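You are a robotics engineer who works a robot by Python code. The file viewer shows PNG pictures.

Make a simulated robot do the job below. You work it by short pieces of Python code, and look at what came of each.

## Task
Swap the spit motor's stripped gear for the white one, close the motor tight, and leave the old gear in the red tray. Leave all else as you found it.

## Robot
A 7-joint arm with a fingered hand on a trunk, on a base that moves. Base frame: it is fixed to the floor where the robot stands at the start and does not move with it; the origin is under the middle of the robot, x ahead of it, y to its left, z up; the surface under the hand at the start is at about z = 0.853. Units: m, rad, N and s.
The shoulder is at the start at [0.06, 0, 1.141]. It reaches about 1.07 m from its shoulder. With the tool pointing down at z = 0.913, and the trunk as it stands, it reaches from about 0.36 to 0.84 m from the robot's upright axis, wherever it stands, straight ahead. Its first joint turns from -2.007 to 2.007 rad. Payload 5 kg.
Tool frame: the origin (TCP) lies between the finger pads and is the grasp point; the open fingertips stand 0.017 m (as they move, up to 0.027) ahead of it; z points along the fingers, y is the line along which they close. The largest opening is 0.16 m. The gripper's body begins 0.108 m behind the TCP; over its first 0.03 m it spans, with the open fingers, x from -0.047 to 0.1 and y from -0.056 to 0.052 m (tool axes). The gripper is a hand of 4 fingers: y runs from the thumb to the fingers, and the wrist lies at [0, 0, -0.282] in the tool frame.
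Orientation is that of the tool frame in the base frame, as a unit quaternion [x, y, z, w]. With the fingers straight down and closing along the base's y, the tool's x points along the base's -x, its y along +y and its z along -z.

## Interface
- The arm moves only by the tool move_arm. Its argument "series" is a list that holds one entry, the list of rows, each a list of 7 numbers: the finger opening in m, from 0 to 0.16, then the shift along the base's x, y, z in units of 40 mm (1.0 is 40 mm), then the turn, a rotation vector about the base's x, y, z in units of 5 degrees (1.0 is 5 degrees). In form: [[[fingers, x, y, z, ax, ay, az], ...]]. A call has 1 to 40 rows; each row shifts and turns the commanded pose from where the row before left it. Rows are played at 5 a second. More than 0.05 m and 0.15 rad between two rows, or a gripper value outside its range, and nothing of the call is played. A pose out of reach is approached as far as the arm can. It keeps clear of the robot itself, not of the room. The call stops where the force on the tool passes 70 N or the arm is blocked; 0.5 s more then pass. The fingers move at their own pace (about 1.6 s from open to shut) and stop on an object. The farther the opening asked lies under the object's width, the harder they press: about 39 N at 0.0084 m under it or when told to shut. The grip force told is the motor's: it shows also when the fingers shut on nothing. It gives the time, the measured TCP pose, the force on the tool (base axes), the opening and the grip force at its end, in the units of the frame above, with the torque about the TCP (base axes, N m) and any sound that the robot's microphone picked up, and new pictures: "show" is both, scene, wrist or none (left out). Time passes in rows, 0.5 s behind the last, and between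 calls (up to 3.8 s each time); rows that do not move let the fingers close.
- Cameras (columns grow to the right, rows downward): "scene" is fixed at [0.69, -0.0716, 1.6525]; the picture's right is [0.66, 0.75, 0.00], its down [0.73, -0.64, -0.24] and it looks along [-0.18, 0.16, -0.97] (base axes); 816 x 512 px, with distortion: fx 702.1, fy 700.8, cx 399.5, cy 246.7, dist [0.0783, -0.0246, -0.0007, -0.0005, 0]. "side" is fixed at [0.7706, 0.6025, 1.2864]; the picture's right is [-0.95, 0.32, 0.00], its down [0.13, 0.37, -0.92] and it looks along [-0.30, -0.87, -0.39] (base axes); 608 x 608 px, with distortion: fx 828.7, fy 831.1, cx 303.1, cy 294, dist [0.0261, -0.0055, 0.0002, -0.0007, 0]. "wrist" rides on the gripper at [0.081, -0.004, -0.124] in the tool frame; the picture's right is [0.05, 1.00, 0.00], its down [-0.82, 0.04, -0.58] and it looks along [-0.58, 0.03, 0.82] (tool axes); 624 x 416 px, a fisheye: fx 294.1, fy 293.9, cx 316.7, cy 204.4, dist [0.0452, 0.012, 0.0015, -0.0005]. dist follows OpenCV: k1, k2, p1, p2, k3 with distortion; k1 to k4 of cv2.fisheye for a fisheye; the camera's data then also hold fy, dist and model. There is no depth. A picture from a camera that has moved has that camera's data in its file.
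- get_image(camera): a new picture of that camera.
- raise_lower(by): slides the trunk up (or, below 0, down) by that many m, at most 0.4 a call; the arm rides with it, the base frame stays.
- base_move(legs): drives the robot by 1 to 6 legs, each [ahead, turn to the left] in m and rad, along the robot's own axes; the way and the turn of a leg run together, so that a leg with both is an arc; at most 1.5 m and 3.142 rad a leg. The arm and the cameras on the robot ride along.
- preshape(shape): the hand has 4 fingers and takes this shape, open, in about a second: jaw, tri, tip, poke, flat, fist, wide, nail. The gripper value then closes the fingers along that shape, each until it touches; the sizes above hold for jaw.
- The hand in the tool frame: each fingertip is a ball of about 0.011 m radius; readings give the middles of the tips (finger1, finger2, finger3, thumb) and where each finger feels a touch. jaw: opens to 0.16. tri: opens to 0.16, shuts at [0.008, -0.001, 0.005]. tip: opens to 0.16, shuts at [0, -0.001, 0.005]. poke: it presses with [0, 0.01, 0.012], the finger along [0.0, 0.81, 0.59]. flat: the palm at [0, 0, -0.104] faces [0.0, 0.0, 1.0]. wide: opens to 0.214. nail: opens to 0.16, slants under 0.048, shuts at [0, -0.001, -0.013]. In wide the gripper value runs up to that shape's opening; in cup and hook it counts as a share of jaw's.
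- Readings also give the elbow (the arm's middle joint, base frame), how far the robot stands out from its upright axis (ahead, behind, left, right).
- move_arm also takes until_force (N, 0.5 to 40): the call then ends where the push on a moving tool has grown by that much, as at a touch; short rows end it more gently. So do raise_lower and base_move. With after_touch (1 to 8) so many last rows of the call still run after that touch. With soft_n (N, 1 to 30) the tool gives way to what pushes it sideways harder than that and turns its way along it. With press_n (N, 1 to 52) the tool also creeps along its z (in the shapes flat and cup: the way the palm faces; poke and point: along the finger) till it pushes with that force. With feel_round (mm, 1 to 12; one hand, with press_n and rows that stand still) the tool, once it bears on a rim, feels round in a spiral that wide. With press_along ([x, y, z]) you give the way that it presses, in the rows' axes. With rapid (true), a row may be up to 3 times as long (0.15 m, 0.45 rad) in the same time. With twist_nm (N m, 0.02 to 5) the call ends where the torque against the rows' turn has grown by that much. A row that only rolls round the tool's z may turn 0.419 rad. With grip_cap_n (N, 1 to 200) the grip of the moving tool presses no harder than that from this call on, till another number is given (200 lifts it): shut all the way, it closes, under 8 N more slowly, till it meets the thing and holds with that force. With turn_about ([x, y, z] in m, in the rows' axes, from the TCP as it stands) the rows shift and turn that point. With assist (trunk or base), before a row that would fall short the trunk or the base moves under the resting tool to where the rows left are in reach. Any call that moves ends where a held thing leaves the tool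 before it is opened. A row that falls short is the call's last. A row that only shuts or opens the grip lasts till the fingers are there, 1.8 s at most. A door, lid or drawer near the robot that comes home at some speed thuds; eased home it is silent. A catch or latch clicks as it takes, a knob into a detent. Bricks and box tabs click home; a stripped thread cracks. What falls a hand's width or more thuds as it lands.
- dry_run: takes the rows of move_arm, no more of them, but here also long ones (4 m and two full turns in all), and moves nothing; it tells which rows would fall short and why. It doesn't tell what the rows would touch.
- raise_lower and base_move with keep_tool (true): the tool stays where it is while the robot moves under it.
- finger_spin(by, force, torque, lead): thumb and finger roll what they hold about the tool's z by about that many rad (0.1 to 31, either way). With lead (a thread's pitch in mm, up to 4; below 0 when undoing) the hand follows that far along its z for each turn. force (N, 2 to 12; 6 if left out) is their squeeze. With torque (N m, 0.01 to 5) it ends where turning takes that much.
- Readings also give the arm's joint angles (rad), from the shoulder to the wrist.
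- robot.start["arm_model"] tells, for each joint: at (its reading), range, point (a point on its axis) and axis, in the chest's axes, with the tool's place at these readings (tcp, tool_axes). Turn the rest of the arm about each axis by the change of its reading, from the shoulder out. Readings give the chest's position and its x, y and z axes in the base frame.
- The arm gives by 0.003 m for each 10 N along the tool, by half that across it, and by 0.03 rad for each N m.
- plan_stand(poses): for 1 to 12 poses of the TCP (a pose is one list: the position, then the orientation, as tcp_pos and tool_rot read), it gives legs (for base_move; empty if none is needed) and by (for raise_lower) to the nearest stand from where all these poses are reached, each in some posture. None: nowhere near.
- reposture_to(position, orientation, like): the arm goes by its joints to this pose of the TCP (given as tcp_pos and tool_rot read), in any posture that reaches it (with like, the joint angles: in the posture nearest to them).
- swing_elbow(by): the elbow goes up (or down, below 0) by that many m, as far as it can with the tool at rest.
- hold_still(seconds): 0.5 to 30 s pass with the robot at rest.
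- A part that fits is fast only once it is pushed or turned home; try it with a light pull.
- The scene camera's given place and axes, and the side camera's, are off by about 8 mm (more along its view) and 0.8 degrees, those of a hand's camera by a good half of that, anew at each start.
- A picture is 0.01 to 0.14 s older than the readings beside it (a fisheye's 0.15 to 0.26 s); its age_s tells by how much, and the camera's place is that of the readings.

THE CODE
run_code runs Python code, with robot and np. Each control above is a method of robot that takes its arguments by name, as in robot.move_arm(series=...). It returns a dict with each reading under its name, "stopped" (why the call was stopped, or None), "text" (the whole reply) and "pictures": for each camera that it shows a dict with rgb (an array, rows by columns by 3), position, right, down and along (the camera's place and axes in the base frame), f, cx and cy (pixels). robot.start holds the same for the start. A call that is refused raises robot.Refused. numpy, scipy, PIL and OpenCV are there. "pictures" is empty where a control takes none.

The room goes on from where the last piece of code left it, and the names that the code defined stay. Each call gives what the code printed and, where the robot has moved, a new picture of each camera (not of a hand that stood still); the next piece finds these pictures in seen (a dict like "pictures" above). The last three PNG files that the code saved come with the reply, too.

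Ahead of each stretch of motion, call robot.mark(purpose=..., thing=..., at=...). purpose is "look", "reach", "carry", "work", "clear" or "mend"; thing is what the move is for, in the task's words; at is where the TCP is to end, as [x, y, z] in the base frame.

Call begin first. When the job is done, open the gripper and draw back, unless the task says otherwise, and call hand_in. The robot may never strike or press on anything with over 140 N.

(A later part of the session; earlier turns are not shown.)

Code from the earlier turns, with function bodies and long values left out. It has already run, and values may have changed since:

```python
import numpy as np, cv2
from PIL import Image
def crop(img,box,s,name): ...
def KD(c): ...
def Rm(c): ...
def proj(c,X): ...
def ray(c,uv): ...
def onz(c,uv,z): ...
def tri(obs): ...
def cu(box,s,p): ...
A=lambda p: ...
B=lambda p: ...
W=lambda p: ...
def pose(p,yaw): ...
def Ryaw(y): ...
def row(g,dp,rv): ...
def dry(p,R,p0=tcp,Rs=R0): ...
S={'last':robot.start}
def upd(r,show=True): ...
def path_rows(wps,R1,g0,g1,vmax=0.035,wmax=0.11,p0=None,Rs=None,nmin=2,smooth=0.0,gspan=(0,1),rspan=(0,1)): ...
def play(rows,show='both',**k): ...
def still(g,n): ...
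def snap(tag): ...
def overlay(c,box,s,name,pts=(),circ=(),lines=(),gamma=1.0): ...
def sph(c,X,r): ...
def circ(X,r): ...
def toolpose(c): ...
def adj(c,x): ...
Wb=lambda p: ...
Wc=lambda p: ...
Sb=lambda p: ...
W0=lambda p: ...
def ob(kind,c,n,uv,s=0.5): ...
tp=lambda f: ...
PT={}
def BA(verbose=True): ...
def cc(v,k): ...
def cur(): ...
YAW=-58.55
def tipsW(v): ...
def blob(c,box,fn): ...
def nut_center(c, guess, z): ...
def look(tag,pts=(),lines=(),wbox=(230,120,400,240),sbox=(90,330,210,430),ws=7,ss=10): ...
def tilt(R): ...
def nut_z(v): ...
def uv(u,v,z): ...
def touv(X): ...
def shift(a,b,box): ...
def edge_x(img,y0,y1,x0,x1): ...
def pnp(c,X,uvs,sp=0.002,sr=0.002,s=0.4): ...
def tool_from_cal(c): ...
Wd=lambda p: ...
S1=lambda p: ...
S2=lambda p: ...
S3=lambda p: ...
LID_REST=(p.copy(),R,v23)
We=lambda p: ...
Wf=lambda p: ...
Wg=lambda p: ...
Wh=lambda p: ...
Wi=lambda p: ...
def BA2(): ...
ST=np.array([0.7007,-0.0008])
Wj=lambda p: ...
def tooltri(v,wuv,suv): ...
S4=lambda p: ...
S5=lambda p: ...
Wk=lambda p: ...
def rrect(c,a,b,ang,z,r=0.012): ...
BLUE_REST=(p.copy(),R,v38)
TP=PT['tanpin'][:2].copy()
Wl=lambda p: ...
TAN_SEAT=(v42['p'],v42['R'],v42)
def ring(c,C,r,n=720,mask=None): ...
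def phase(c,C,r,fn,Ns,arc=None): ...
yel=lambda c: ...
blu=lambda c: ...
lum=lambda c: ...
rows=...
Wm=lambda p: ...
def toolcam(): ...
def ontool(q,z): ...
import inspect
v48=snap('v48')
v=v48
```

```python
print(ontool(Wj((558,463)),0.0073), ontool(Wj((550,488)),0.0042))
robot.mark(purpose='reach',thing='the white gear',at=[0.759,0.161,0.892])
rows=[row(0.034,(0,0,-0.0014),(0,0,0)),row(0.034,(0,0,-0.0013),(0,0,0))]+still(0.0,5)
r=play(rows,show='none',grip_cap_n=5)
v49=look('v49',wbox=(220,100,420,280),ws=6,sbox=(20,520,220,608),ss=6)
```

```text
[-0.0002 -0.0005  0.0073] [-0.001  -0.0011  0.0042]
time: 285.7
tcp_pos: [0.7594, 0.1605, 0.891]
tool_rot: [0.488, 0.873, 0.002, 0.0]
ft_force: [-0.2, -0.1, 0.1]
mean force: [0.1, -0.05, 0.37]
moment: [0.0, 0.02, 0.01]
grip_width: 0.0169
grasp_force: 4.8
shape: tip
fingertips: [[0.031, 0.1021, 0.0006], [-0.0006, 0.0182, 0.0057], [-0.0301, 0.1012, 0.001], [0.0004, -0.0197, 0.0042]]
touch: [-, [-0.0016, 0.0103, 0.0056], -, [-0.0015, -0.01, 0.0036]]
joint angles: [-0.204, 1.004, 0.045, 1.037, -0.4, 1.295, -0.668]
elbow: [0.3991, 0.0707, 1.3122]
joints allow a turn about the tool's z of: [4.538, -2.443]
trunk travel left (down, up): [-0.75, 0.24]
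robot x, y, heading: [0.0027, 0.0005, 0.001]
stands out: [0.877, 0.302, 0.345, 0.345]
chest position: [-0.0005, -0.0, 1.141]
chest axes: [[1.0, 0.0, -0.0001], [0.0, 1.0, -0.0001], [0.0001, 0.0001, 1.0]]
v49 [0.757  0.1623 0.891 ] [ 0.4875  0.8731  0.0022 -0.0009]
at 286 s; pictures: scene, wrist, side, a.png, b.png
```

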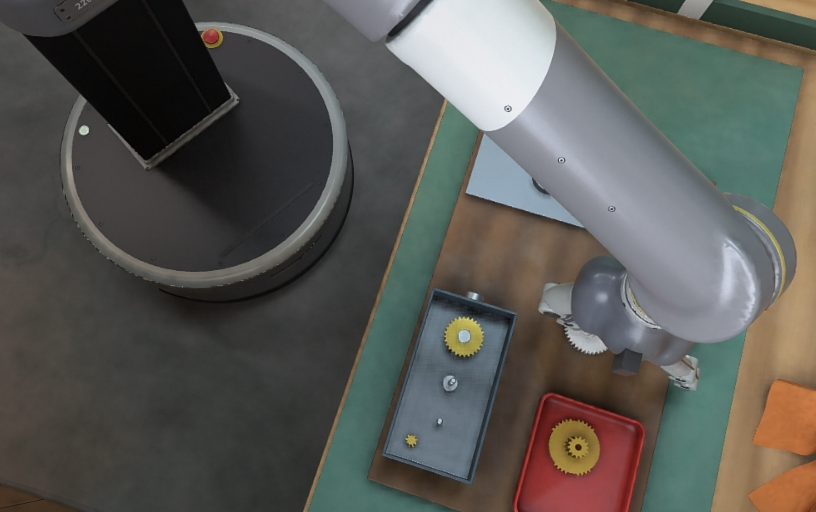

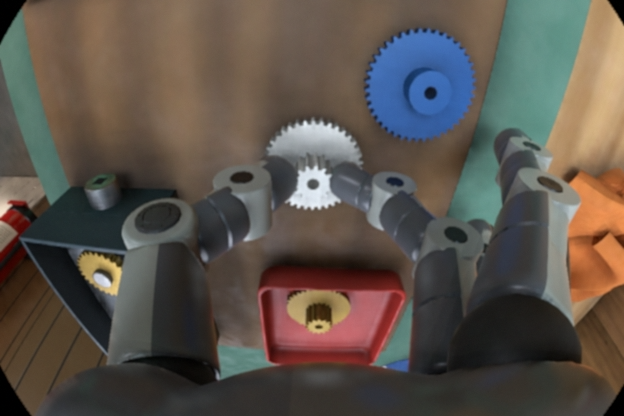

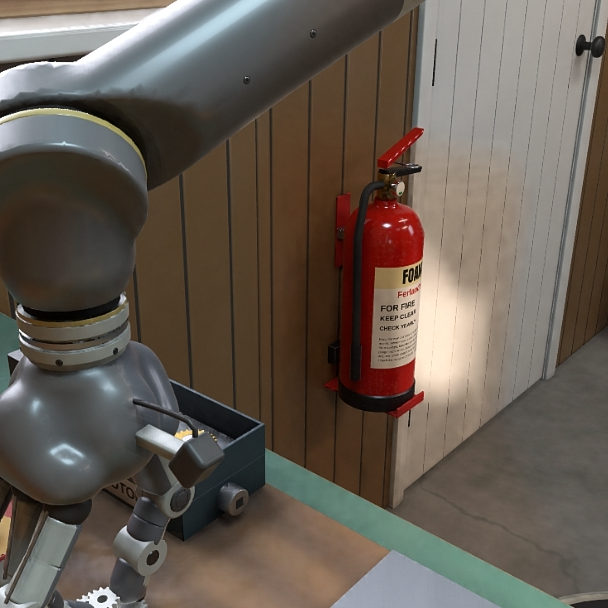

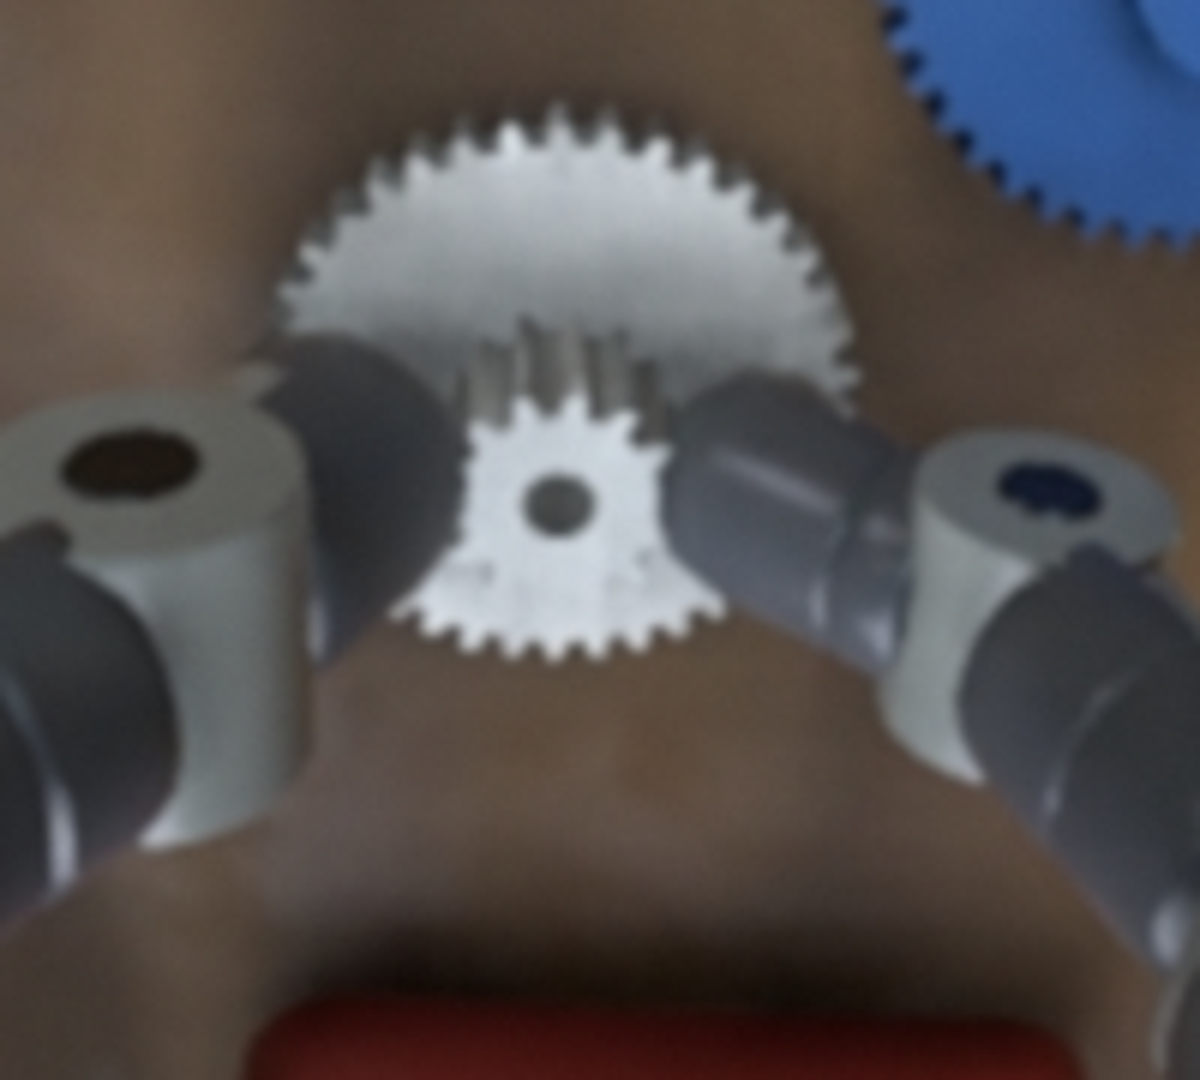

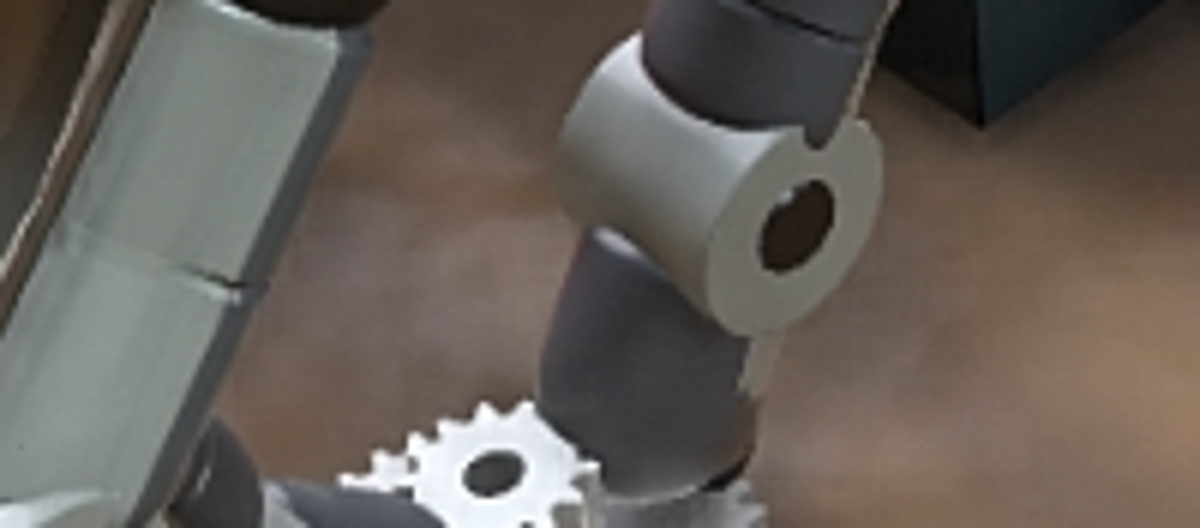

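```python
HW=ontool(Wj((559,505)),0.003); print(HW)
RWH=Ryaw(YAW-48.8)
p0=np.array([0.7588,0.161,0.891])
tgt=np.r_[TP,0.958]-RWH.apply([HW[0],HW[1],0])
print(tgt)
rows=path_rows([[p0[0],p0[1],0.982],[tgt[0]+0.006,tgt[1],0.982],tgt],RWH,0.0,0.0,vmax=0.022,wmax=0.09,p0=p0,smooth=0.03,rspan=(0.2,0.85))
print(len(rows))
robot.mark(purpose='carry',thing='the white gear',at=list(map(float,tgt)))
r=play(rows+still(0.0,1),show='none')
v50=look('v50',pts=[PT['tanpin'],PT['stud']],wbox=(220,100,420,280),ws=6,sbox=(20,330,220,490),ss=6)
```

```text
[-0.0019 -0.0003  0.003 ]
[ 0.7228 -0.0335  0.958 ]
20
time: 290.0
tcp_pos: [0.7228, -0.0321, 0.9586]
tool_rot: [0.806, 0.592, -0.001, -0.001]
ft_force: [-0.7, 1.4, -0.6]
moment: [-0.02, -0.02, 0.03]
grip_width: 0.0167
grasp_force: 4.7
shape: tip
fingertips: [[0.0303, 0.1004, 0.0024], [-0.0006, 0.0182, 0.0057], [-0.0301, 0.1012, 0.001], [0.0004, -0.0197, 0.0042]]
touch: [-, [0.0, 0.0099, 0.006], -, [-0.0012, -0.0099, 0.0048]]
joint angles: [-0.04, 0.778, -0.147, 1.285, -0.241, 1.283, -0.173]
elbow: [0.3605, 0.0064, 1.3897]
joints allow a turn about the tool's z of: [4.538, -3.142]
trunk travel left (down, up): [-0.75, 0.24]
robot x, y, heading: [0.0027, 0.0005, 0.001]
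stands out: [0.844, 0.302, 0.345, 0.345]
chest position: [-0.0004, -0.0, 1.141]
chest axes: [[1.0, 0.0, -0.0002], [0.0, 1.0, 0.0], [0.0002, 0.0, 1.0]]
v50 [ 0.723  -0.0314  0.9578] [ 0.8057  0.5924 -0.0015 -0.0002]
at 290 s; pictures: scene, wrist, side, a.png, b.png
```

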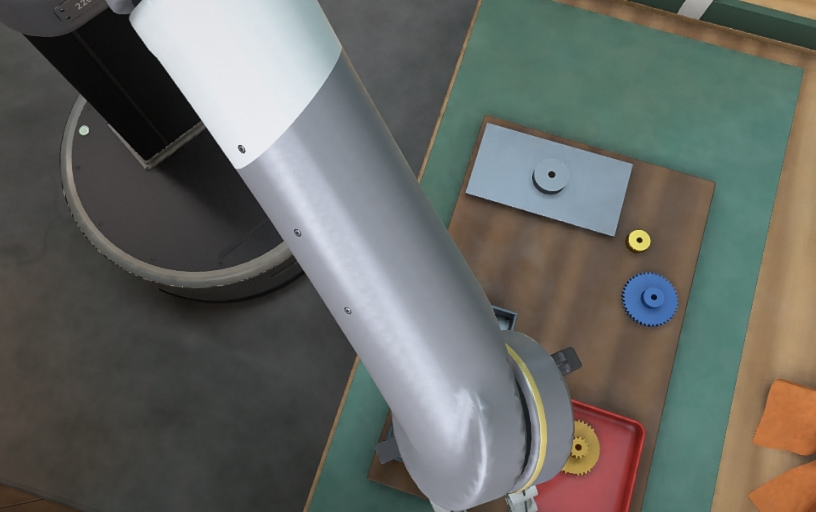

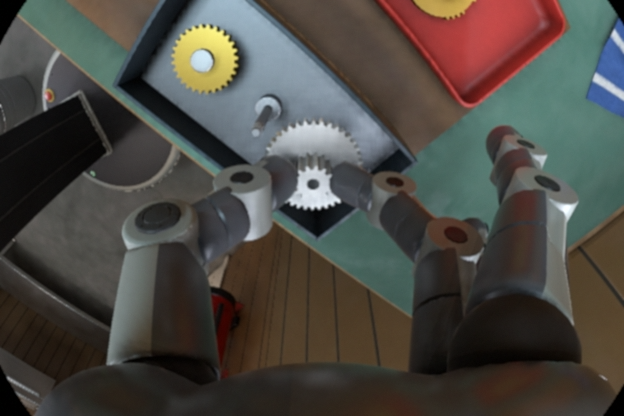

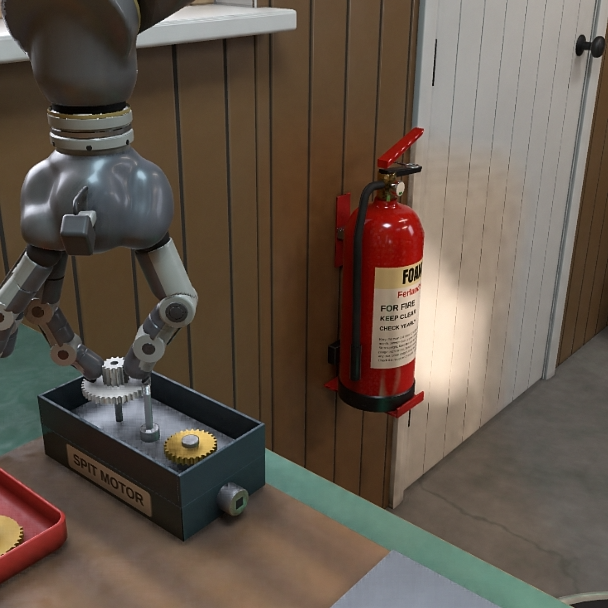

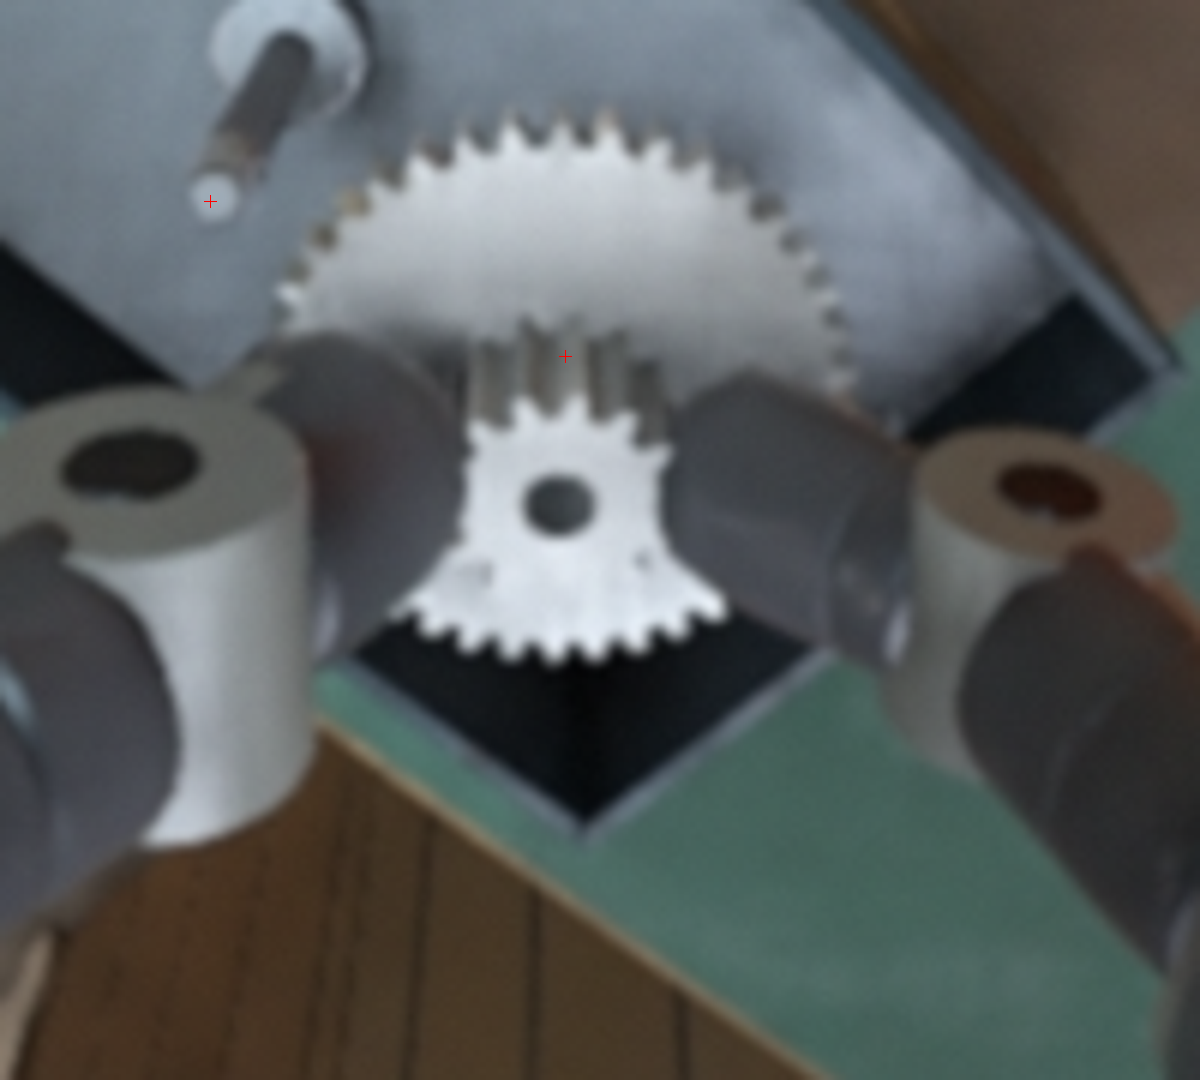

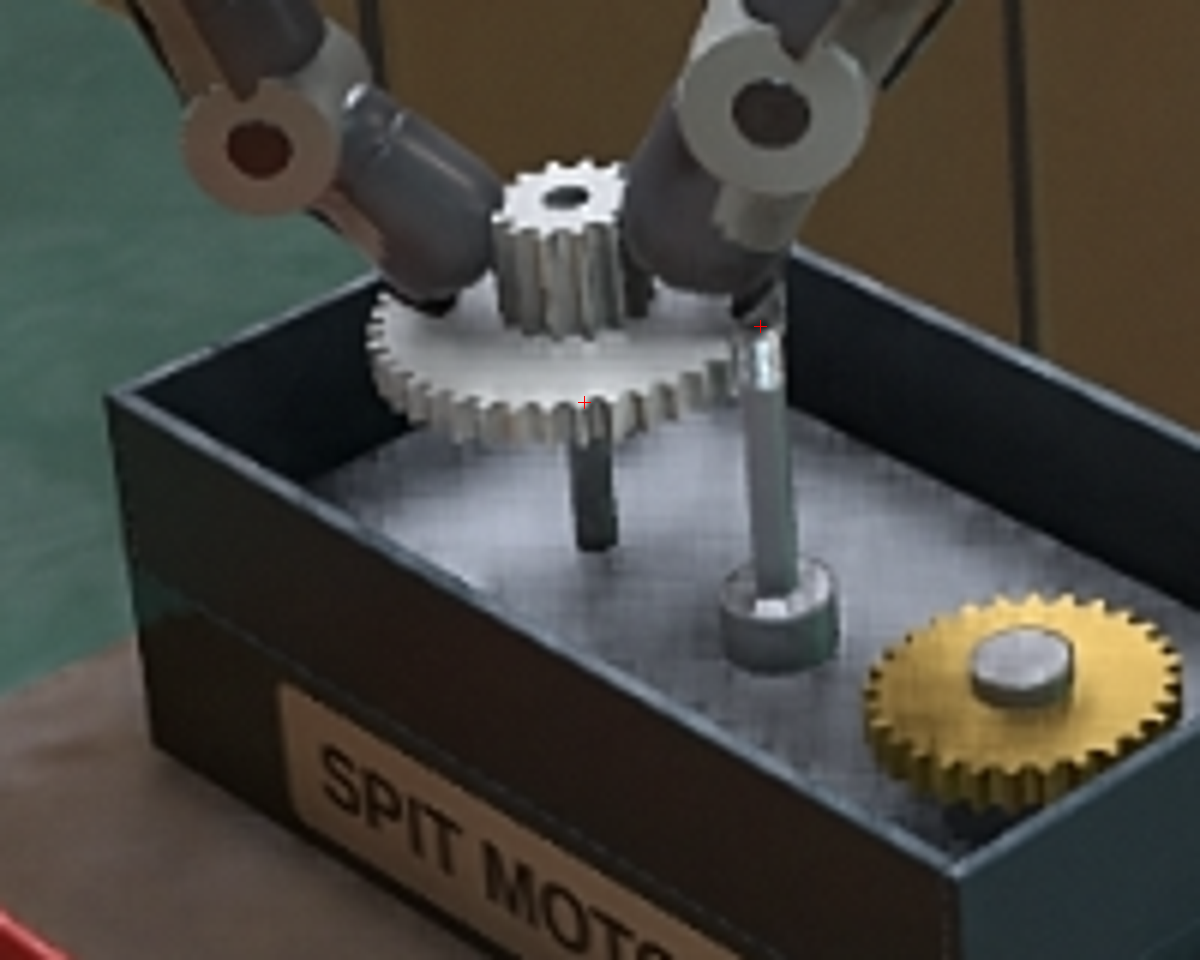

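```python
v=v50
overlay(cc(v,'wrist'),(100,0,440,260),4,'a.png',[PT[k] for k in ('stud','outcap','h_ul','h_ur','h_lr','h_ll','tanpin')])
vr=TAN_SEAT[2]
overlay(cc(vr,'wrist'),(100,0,440,260),4,'b.png',[PT[k] for k in ('stud','outcap','h_ul','h_ur','h_lr','h_ll','tanpin')])
overlay(cc(vr,'side'),(20,330,220,490),6,'c.png',[PT[k] for k in ('stud','outcap','h_ul','h_ur','h_lr','h_ll','tanpin')])
```

```text
at 290 s; pictures: a.png, b.png, c.png
```

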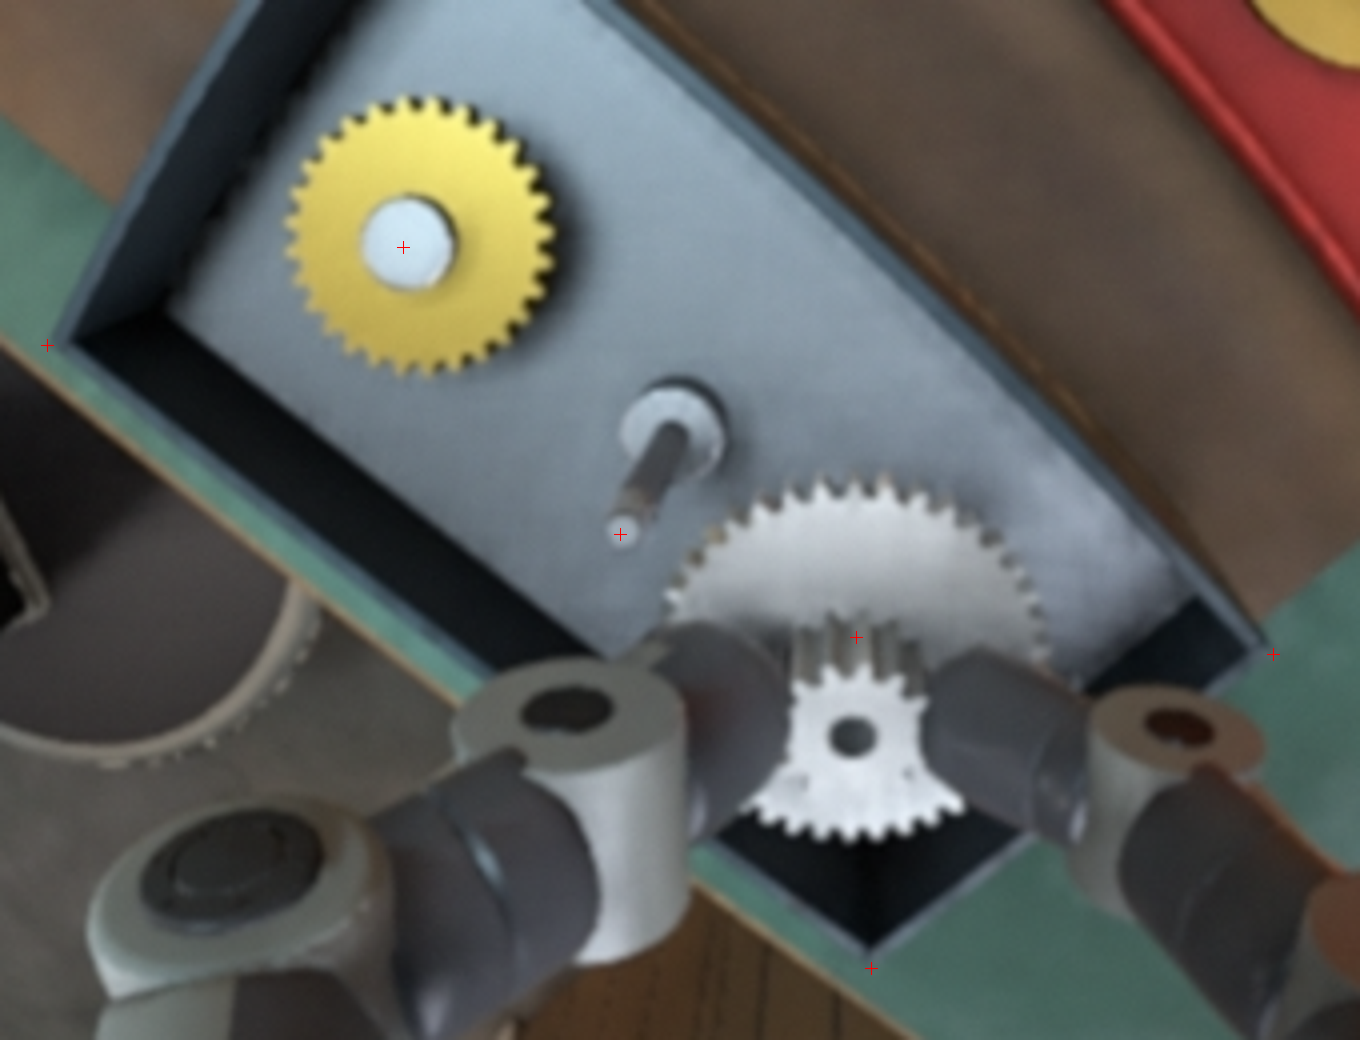

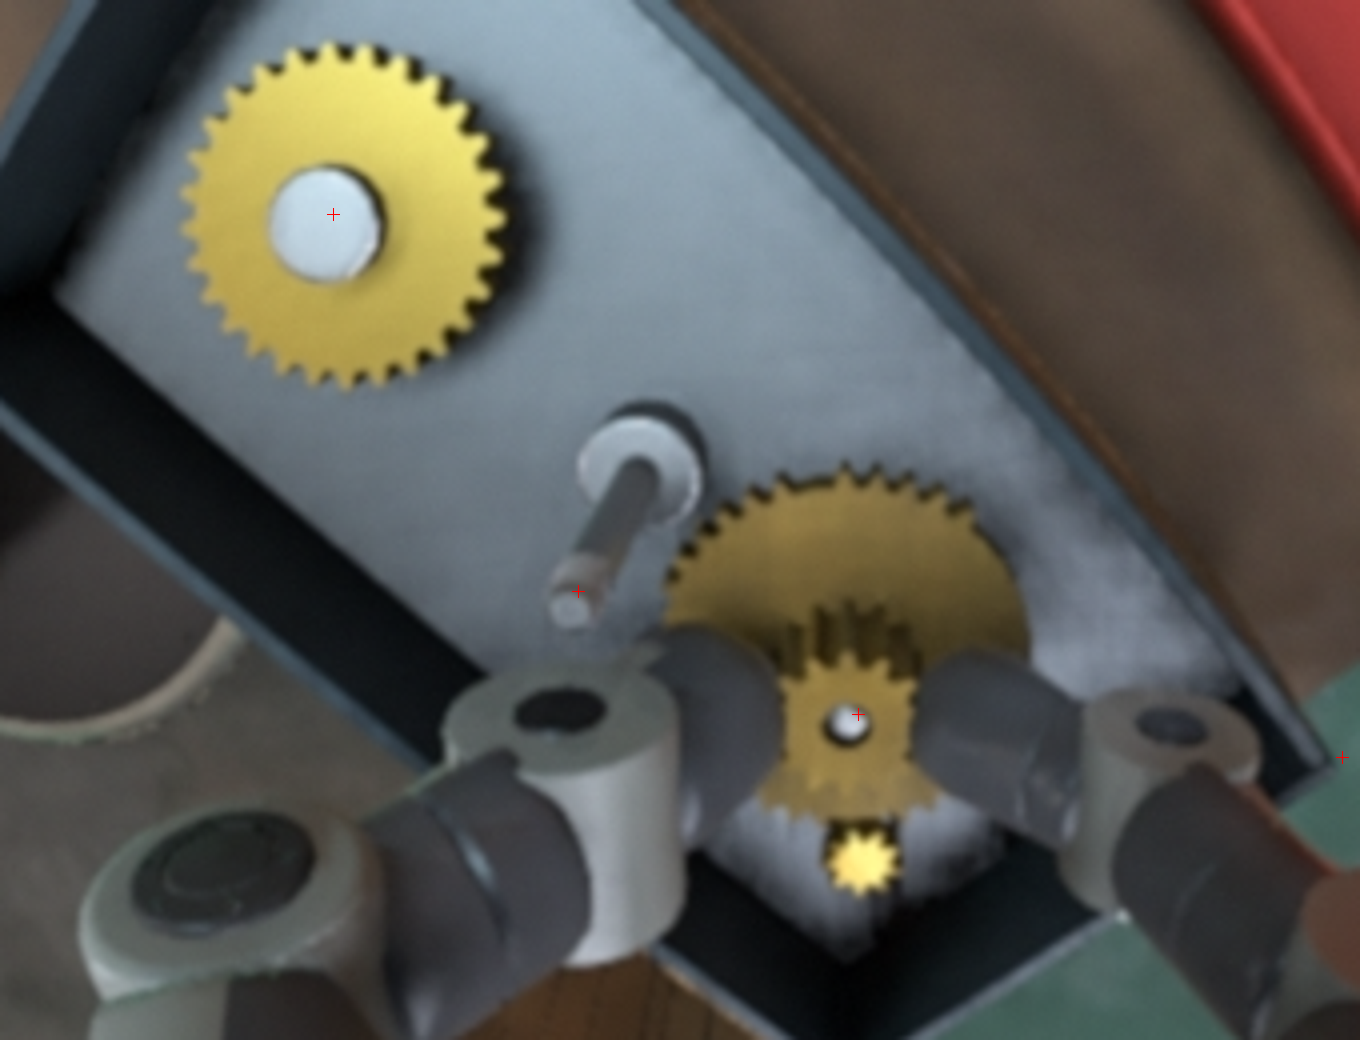

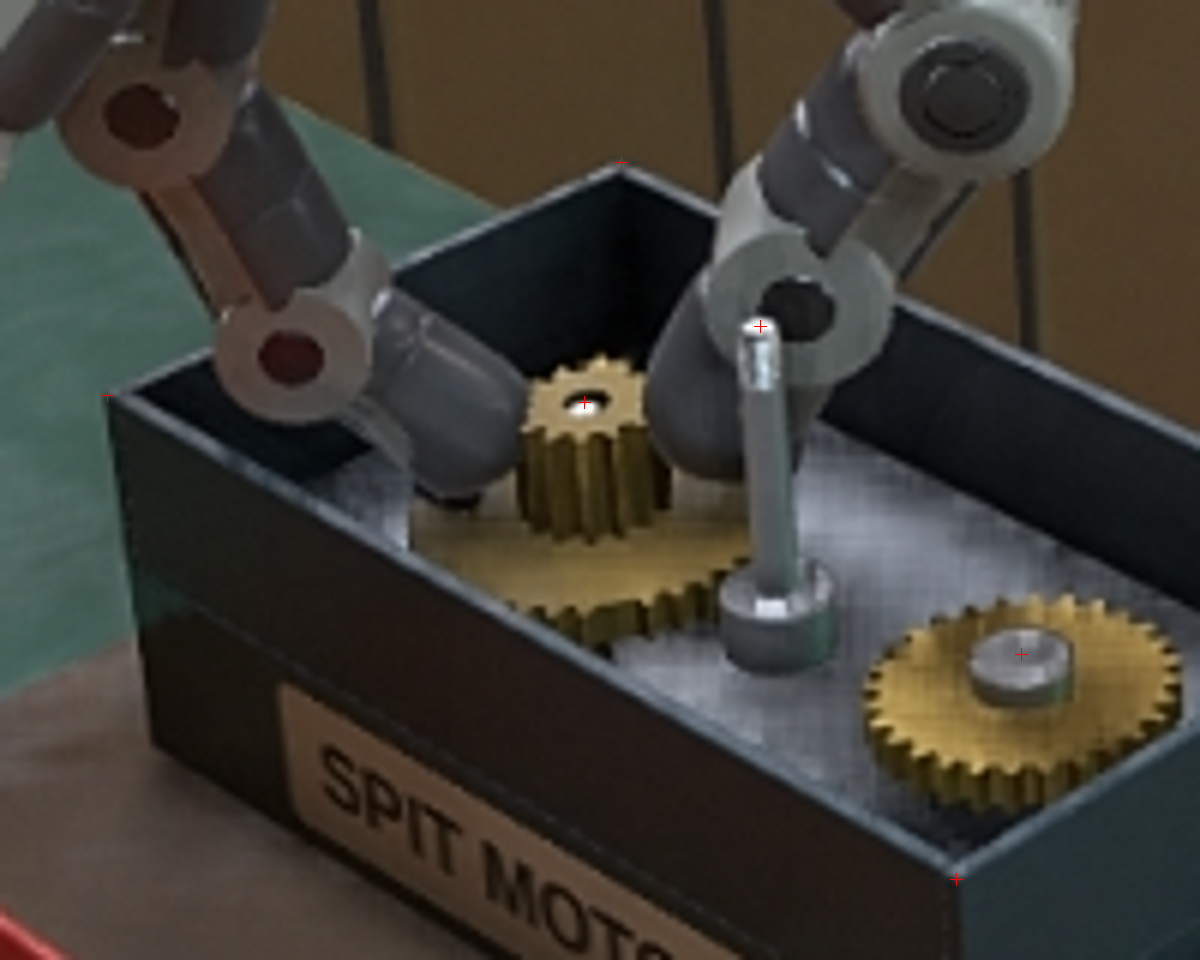

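```python
bx=(100,0); col=np.r_[ST,0.9075]
f=lambda p:cu(bx,4,p)
c50,x,res=pnp(cc(v50,'wrist'),[PT['stud'],PT['outcap'],PT['h_ul'],PT['h_lr'],PT['h_ll'],col],[f((623,531)),f((408,243)),f((50,343)),f((1270,645)),f((871,960)),f((672,432))]); print(x,res)
c42,x,res=pnp(cc(vr,'wrist'),[PT['stud'],PT['outcap'],PT['h_lr'],col,PT['tanpin']],[f((570,608)),f((326,225)),f((1335,765)),f((639,467)),f((846,724))]); print(x,res)
sb=(20,330)
print('tan',tri([(c42,f((846,724))),(cc(vr,'side'),cu(sb,6,(586,402)))]))
Xw,e=tri([(c50,Wj((559,505))),(cc(v50,'side'),cu(sb,6,(566,196)))]); print('white',Xw,e)
print(tool_from_cal(c50)[0], tool_from_cal(c42)[0])
p50,R50=tool_from_cal(c50); print(R50.inv().apply(Xw-p50))
p42,R42=tool_from_cal(c42); print(R42.inv().apply(PT['tanpin']-p42))
print(tilt(R50))
# motor pinion phase
for vv,c in ((vr,c42),):
    C=onz(c,f((862,860)),0.904); print(C)
    for r_ in (0.0052,0.006,0.0066): print(phase(c,C,r_,yel,range(7,14)))
```

```text
[-0.0002  0.0009 -0.0013  0.0023 -0.0009 -0.0018] [-0.125  -0.9271 -0.5114  0.1481  0.4638 -0.2743  0.1858  0.4287  0.1596
  0.1217 -0.0549  0.7763]
[ 0.001  -0.0014 -0.0003  0.0021 -0.0009  0.0004] [-0.4169 -1.0684 -0.3003 -0.0749 -0.2426  0.1982  0.0778  1.6004  0.9875
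 -0.3501]
tan (array([ 0.7215, -0.0354,  0.9212]), [array([ 0.3, -0.1]), array([ 0.2, -0. ])])
white [ 0.7218 -0.0344  0.9548] [array([ 0.1, -0. ]), array([ 0., -0.])]
[ 0.7229 -0.0317  0.9595] [ 0.7227 -0.0348  0.9255]
[-0.0029 -0.0002  0.0047]
[-0.0006 -0.0007  0.0043]
[ -0.2592  -0.0222 -48.8531]
[ 0.7168 -0.0703  0.904 ]
[(9, np.float64(2.3), np.float64(13.72)), (7, np.float64(1.5), np.float64(3.61)), (10, np.float64(0.7), np.float64(2.54))]
[(9, np.float64(3.0), np.float64(14.1)), (7, np.float64(1.3), np.float64(6.14)), (10, np.float64(1.2), np.float64(2.12))]
[(9, np.float64(2.7), np.float64(14.31)), (10, np.float64(1.5), np.float64(2.62)), (11, np.float64(1.1), np.float64(25.61))]
at 290 s; pictures: none, as the robot has not moved
```

```python
robot.mark(purpose='carry',thing='the white gear',at=[0.7225,-0.033,0.9245])
rows=[row(0,(-0.00015,-0.0005,-0.003),(0,0,0))]*2+[row(0,(0,0,-0.002),(0,0,0))]*14+[row(0,(0,0,-0.001),(0,0,0))]
r=play(rows,show='none',until_force=2.5)
print(r['stopped'])
v51=look('v51',pts=[PT['tanpin'],PT['stud']],wbox=(220,100,420,280),ws=6,sbox=(20,330,220,490),ss=6)
```

```text
time: 293.6
tcp_pos: [0.7231, -0.0333, 0.9241]
tool_rot: [0.806, 0.592, 0.0, -0.001]
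ft_force: [0.9, 0.4, 1.7]
moment: [0.02, 0.02, 0.0]
grip_width: 0.0168
grasp_force: 5.4
shape: tip
fingertips: [[0.0303, 0.1004, 0.0024], [-0.0006, 0.0182, 0.0057], [-0.0301, 0.1012, 0.001], [0.0004, -0.0197, 0.0042]]
touch: [-, [-0.0011, 0.0104, 0.0062], -, [-0.0008, -0.0099, 0.0052]]
joint angles: [-0.035, 0.819, -0.14, 1.307, -0.213, 1.206, -0.152]
elbow: [0.3718, 0.0061, 1.3766]
joints allow a turn about the tool's z of: [4.538, -3.142]
trunk travel left (down, up): [-0.75, 0.24]
robot x, y, heading: [0.0027, 0.0005, 0.001]
stands out: [0.843, 0.302, 0.345, 0.345]
chest position: [-0.0005, -0.0, 1.1411]
chest axes: [[1.0, 0.0001, -0.0001], [-0.0001, 1.0, -0.0001], [0.0001, 0.0001, 1.0]]
None
v51 [ 0.7218 -0.0336  0.9233] [ 0.8054  0.5927 -0.0021 -0.0007]
at 294 s; pictures: scene, wrist, side, a.png, b.png
```

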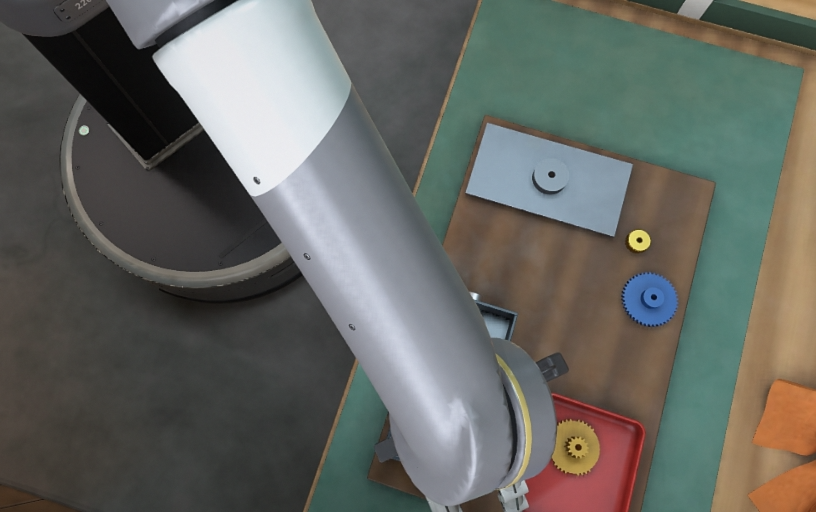

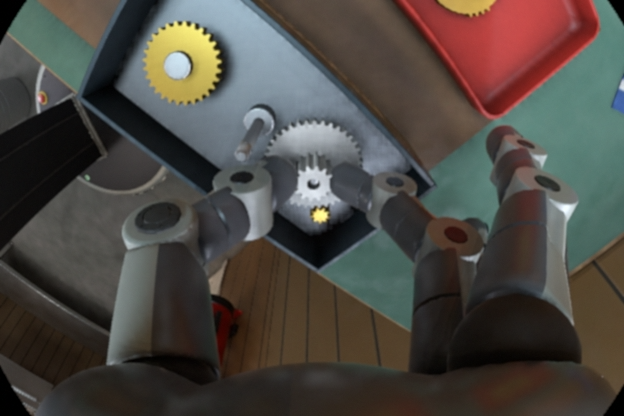

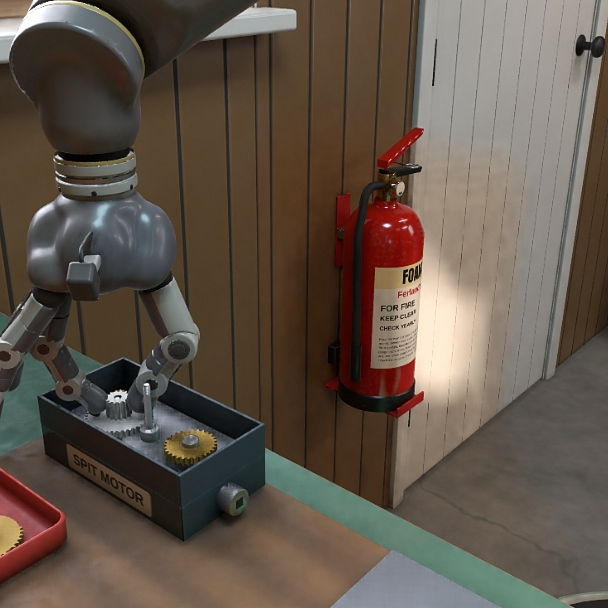

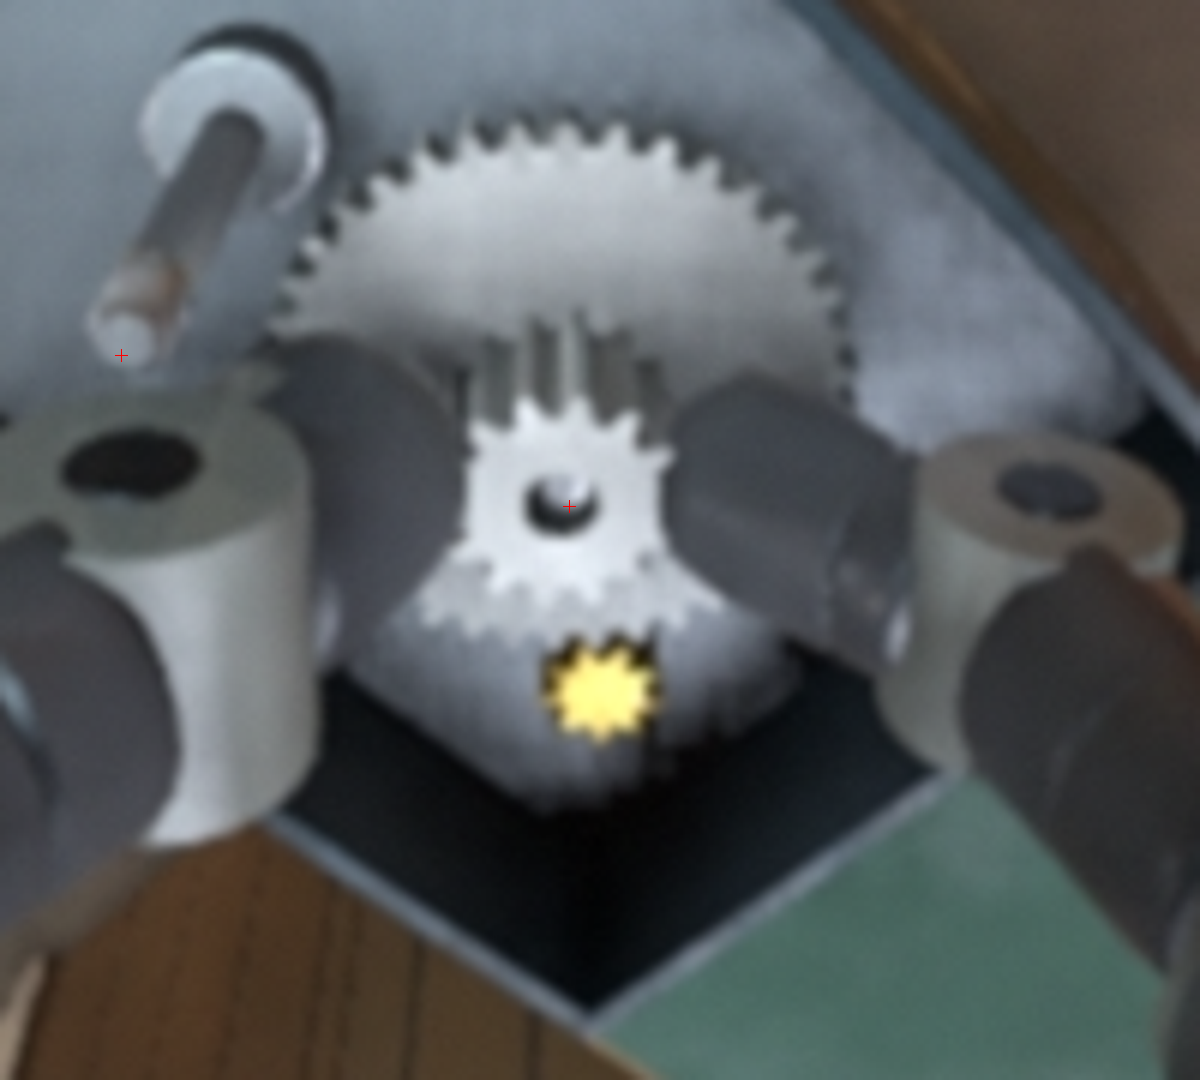

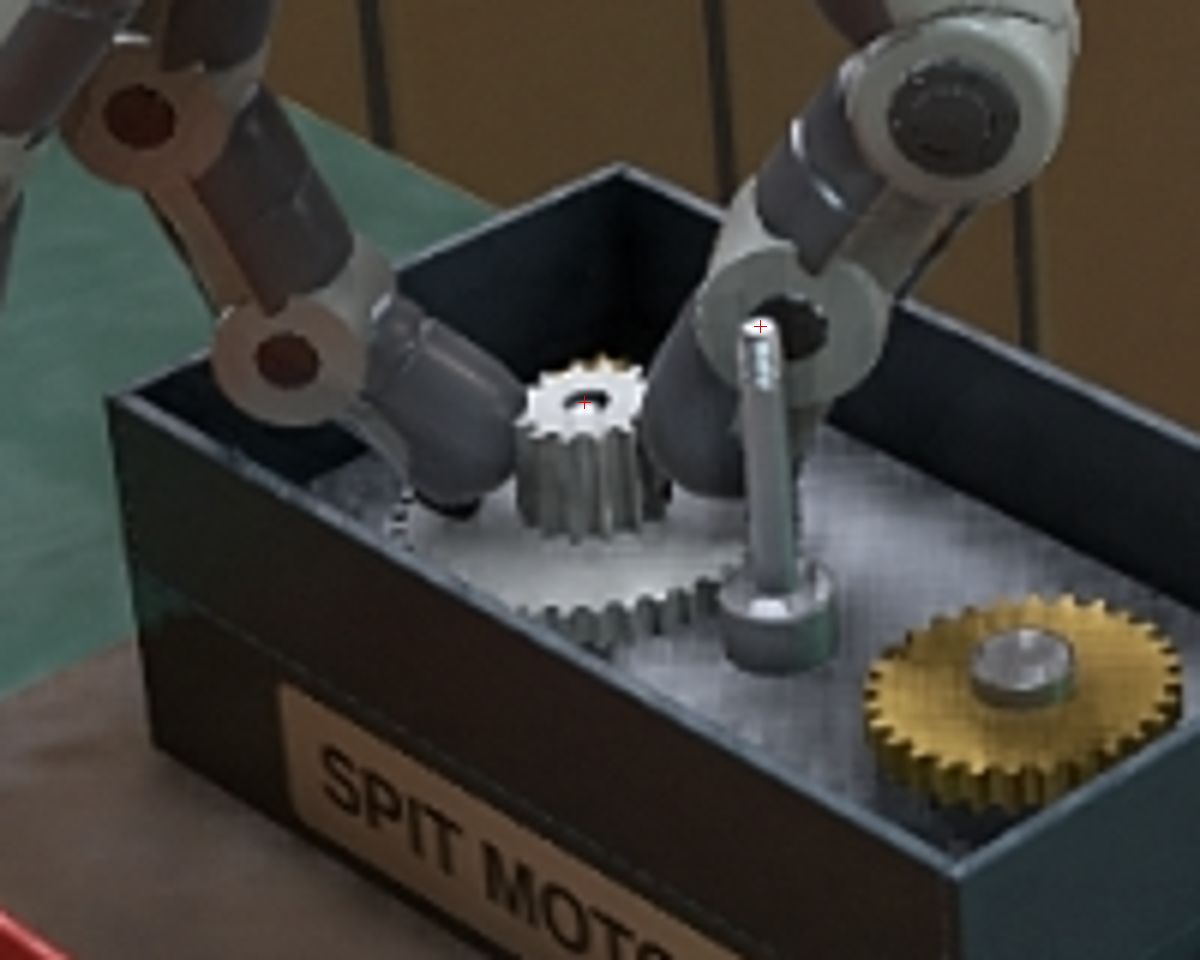

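```python
v=v51
WHITE_SEAT=v51
cs=cc(v,'scene')
print(BLUE_REST[0] if isinstance(BLUE_REST,tuple) else BLUE_REST, LID_REST[0] if isinstance(LID_REST,tuple) else LID_REST)
overlay(cs,(600,215,700,335),9,'a.png',[[0.7797,0.2323,0.8827],PT['nut2']])
overlay(cs,(455,110,645,250),7,'b.png',[[0.604,0.2465,0.886]])
```

```text
[0.7793 0.2331 0.869 ] [0.6039 0.246  0.8708]
at 294 s; pictures: a.png, b.png
```

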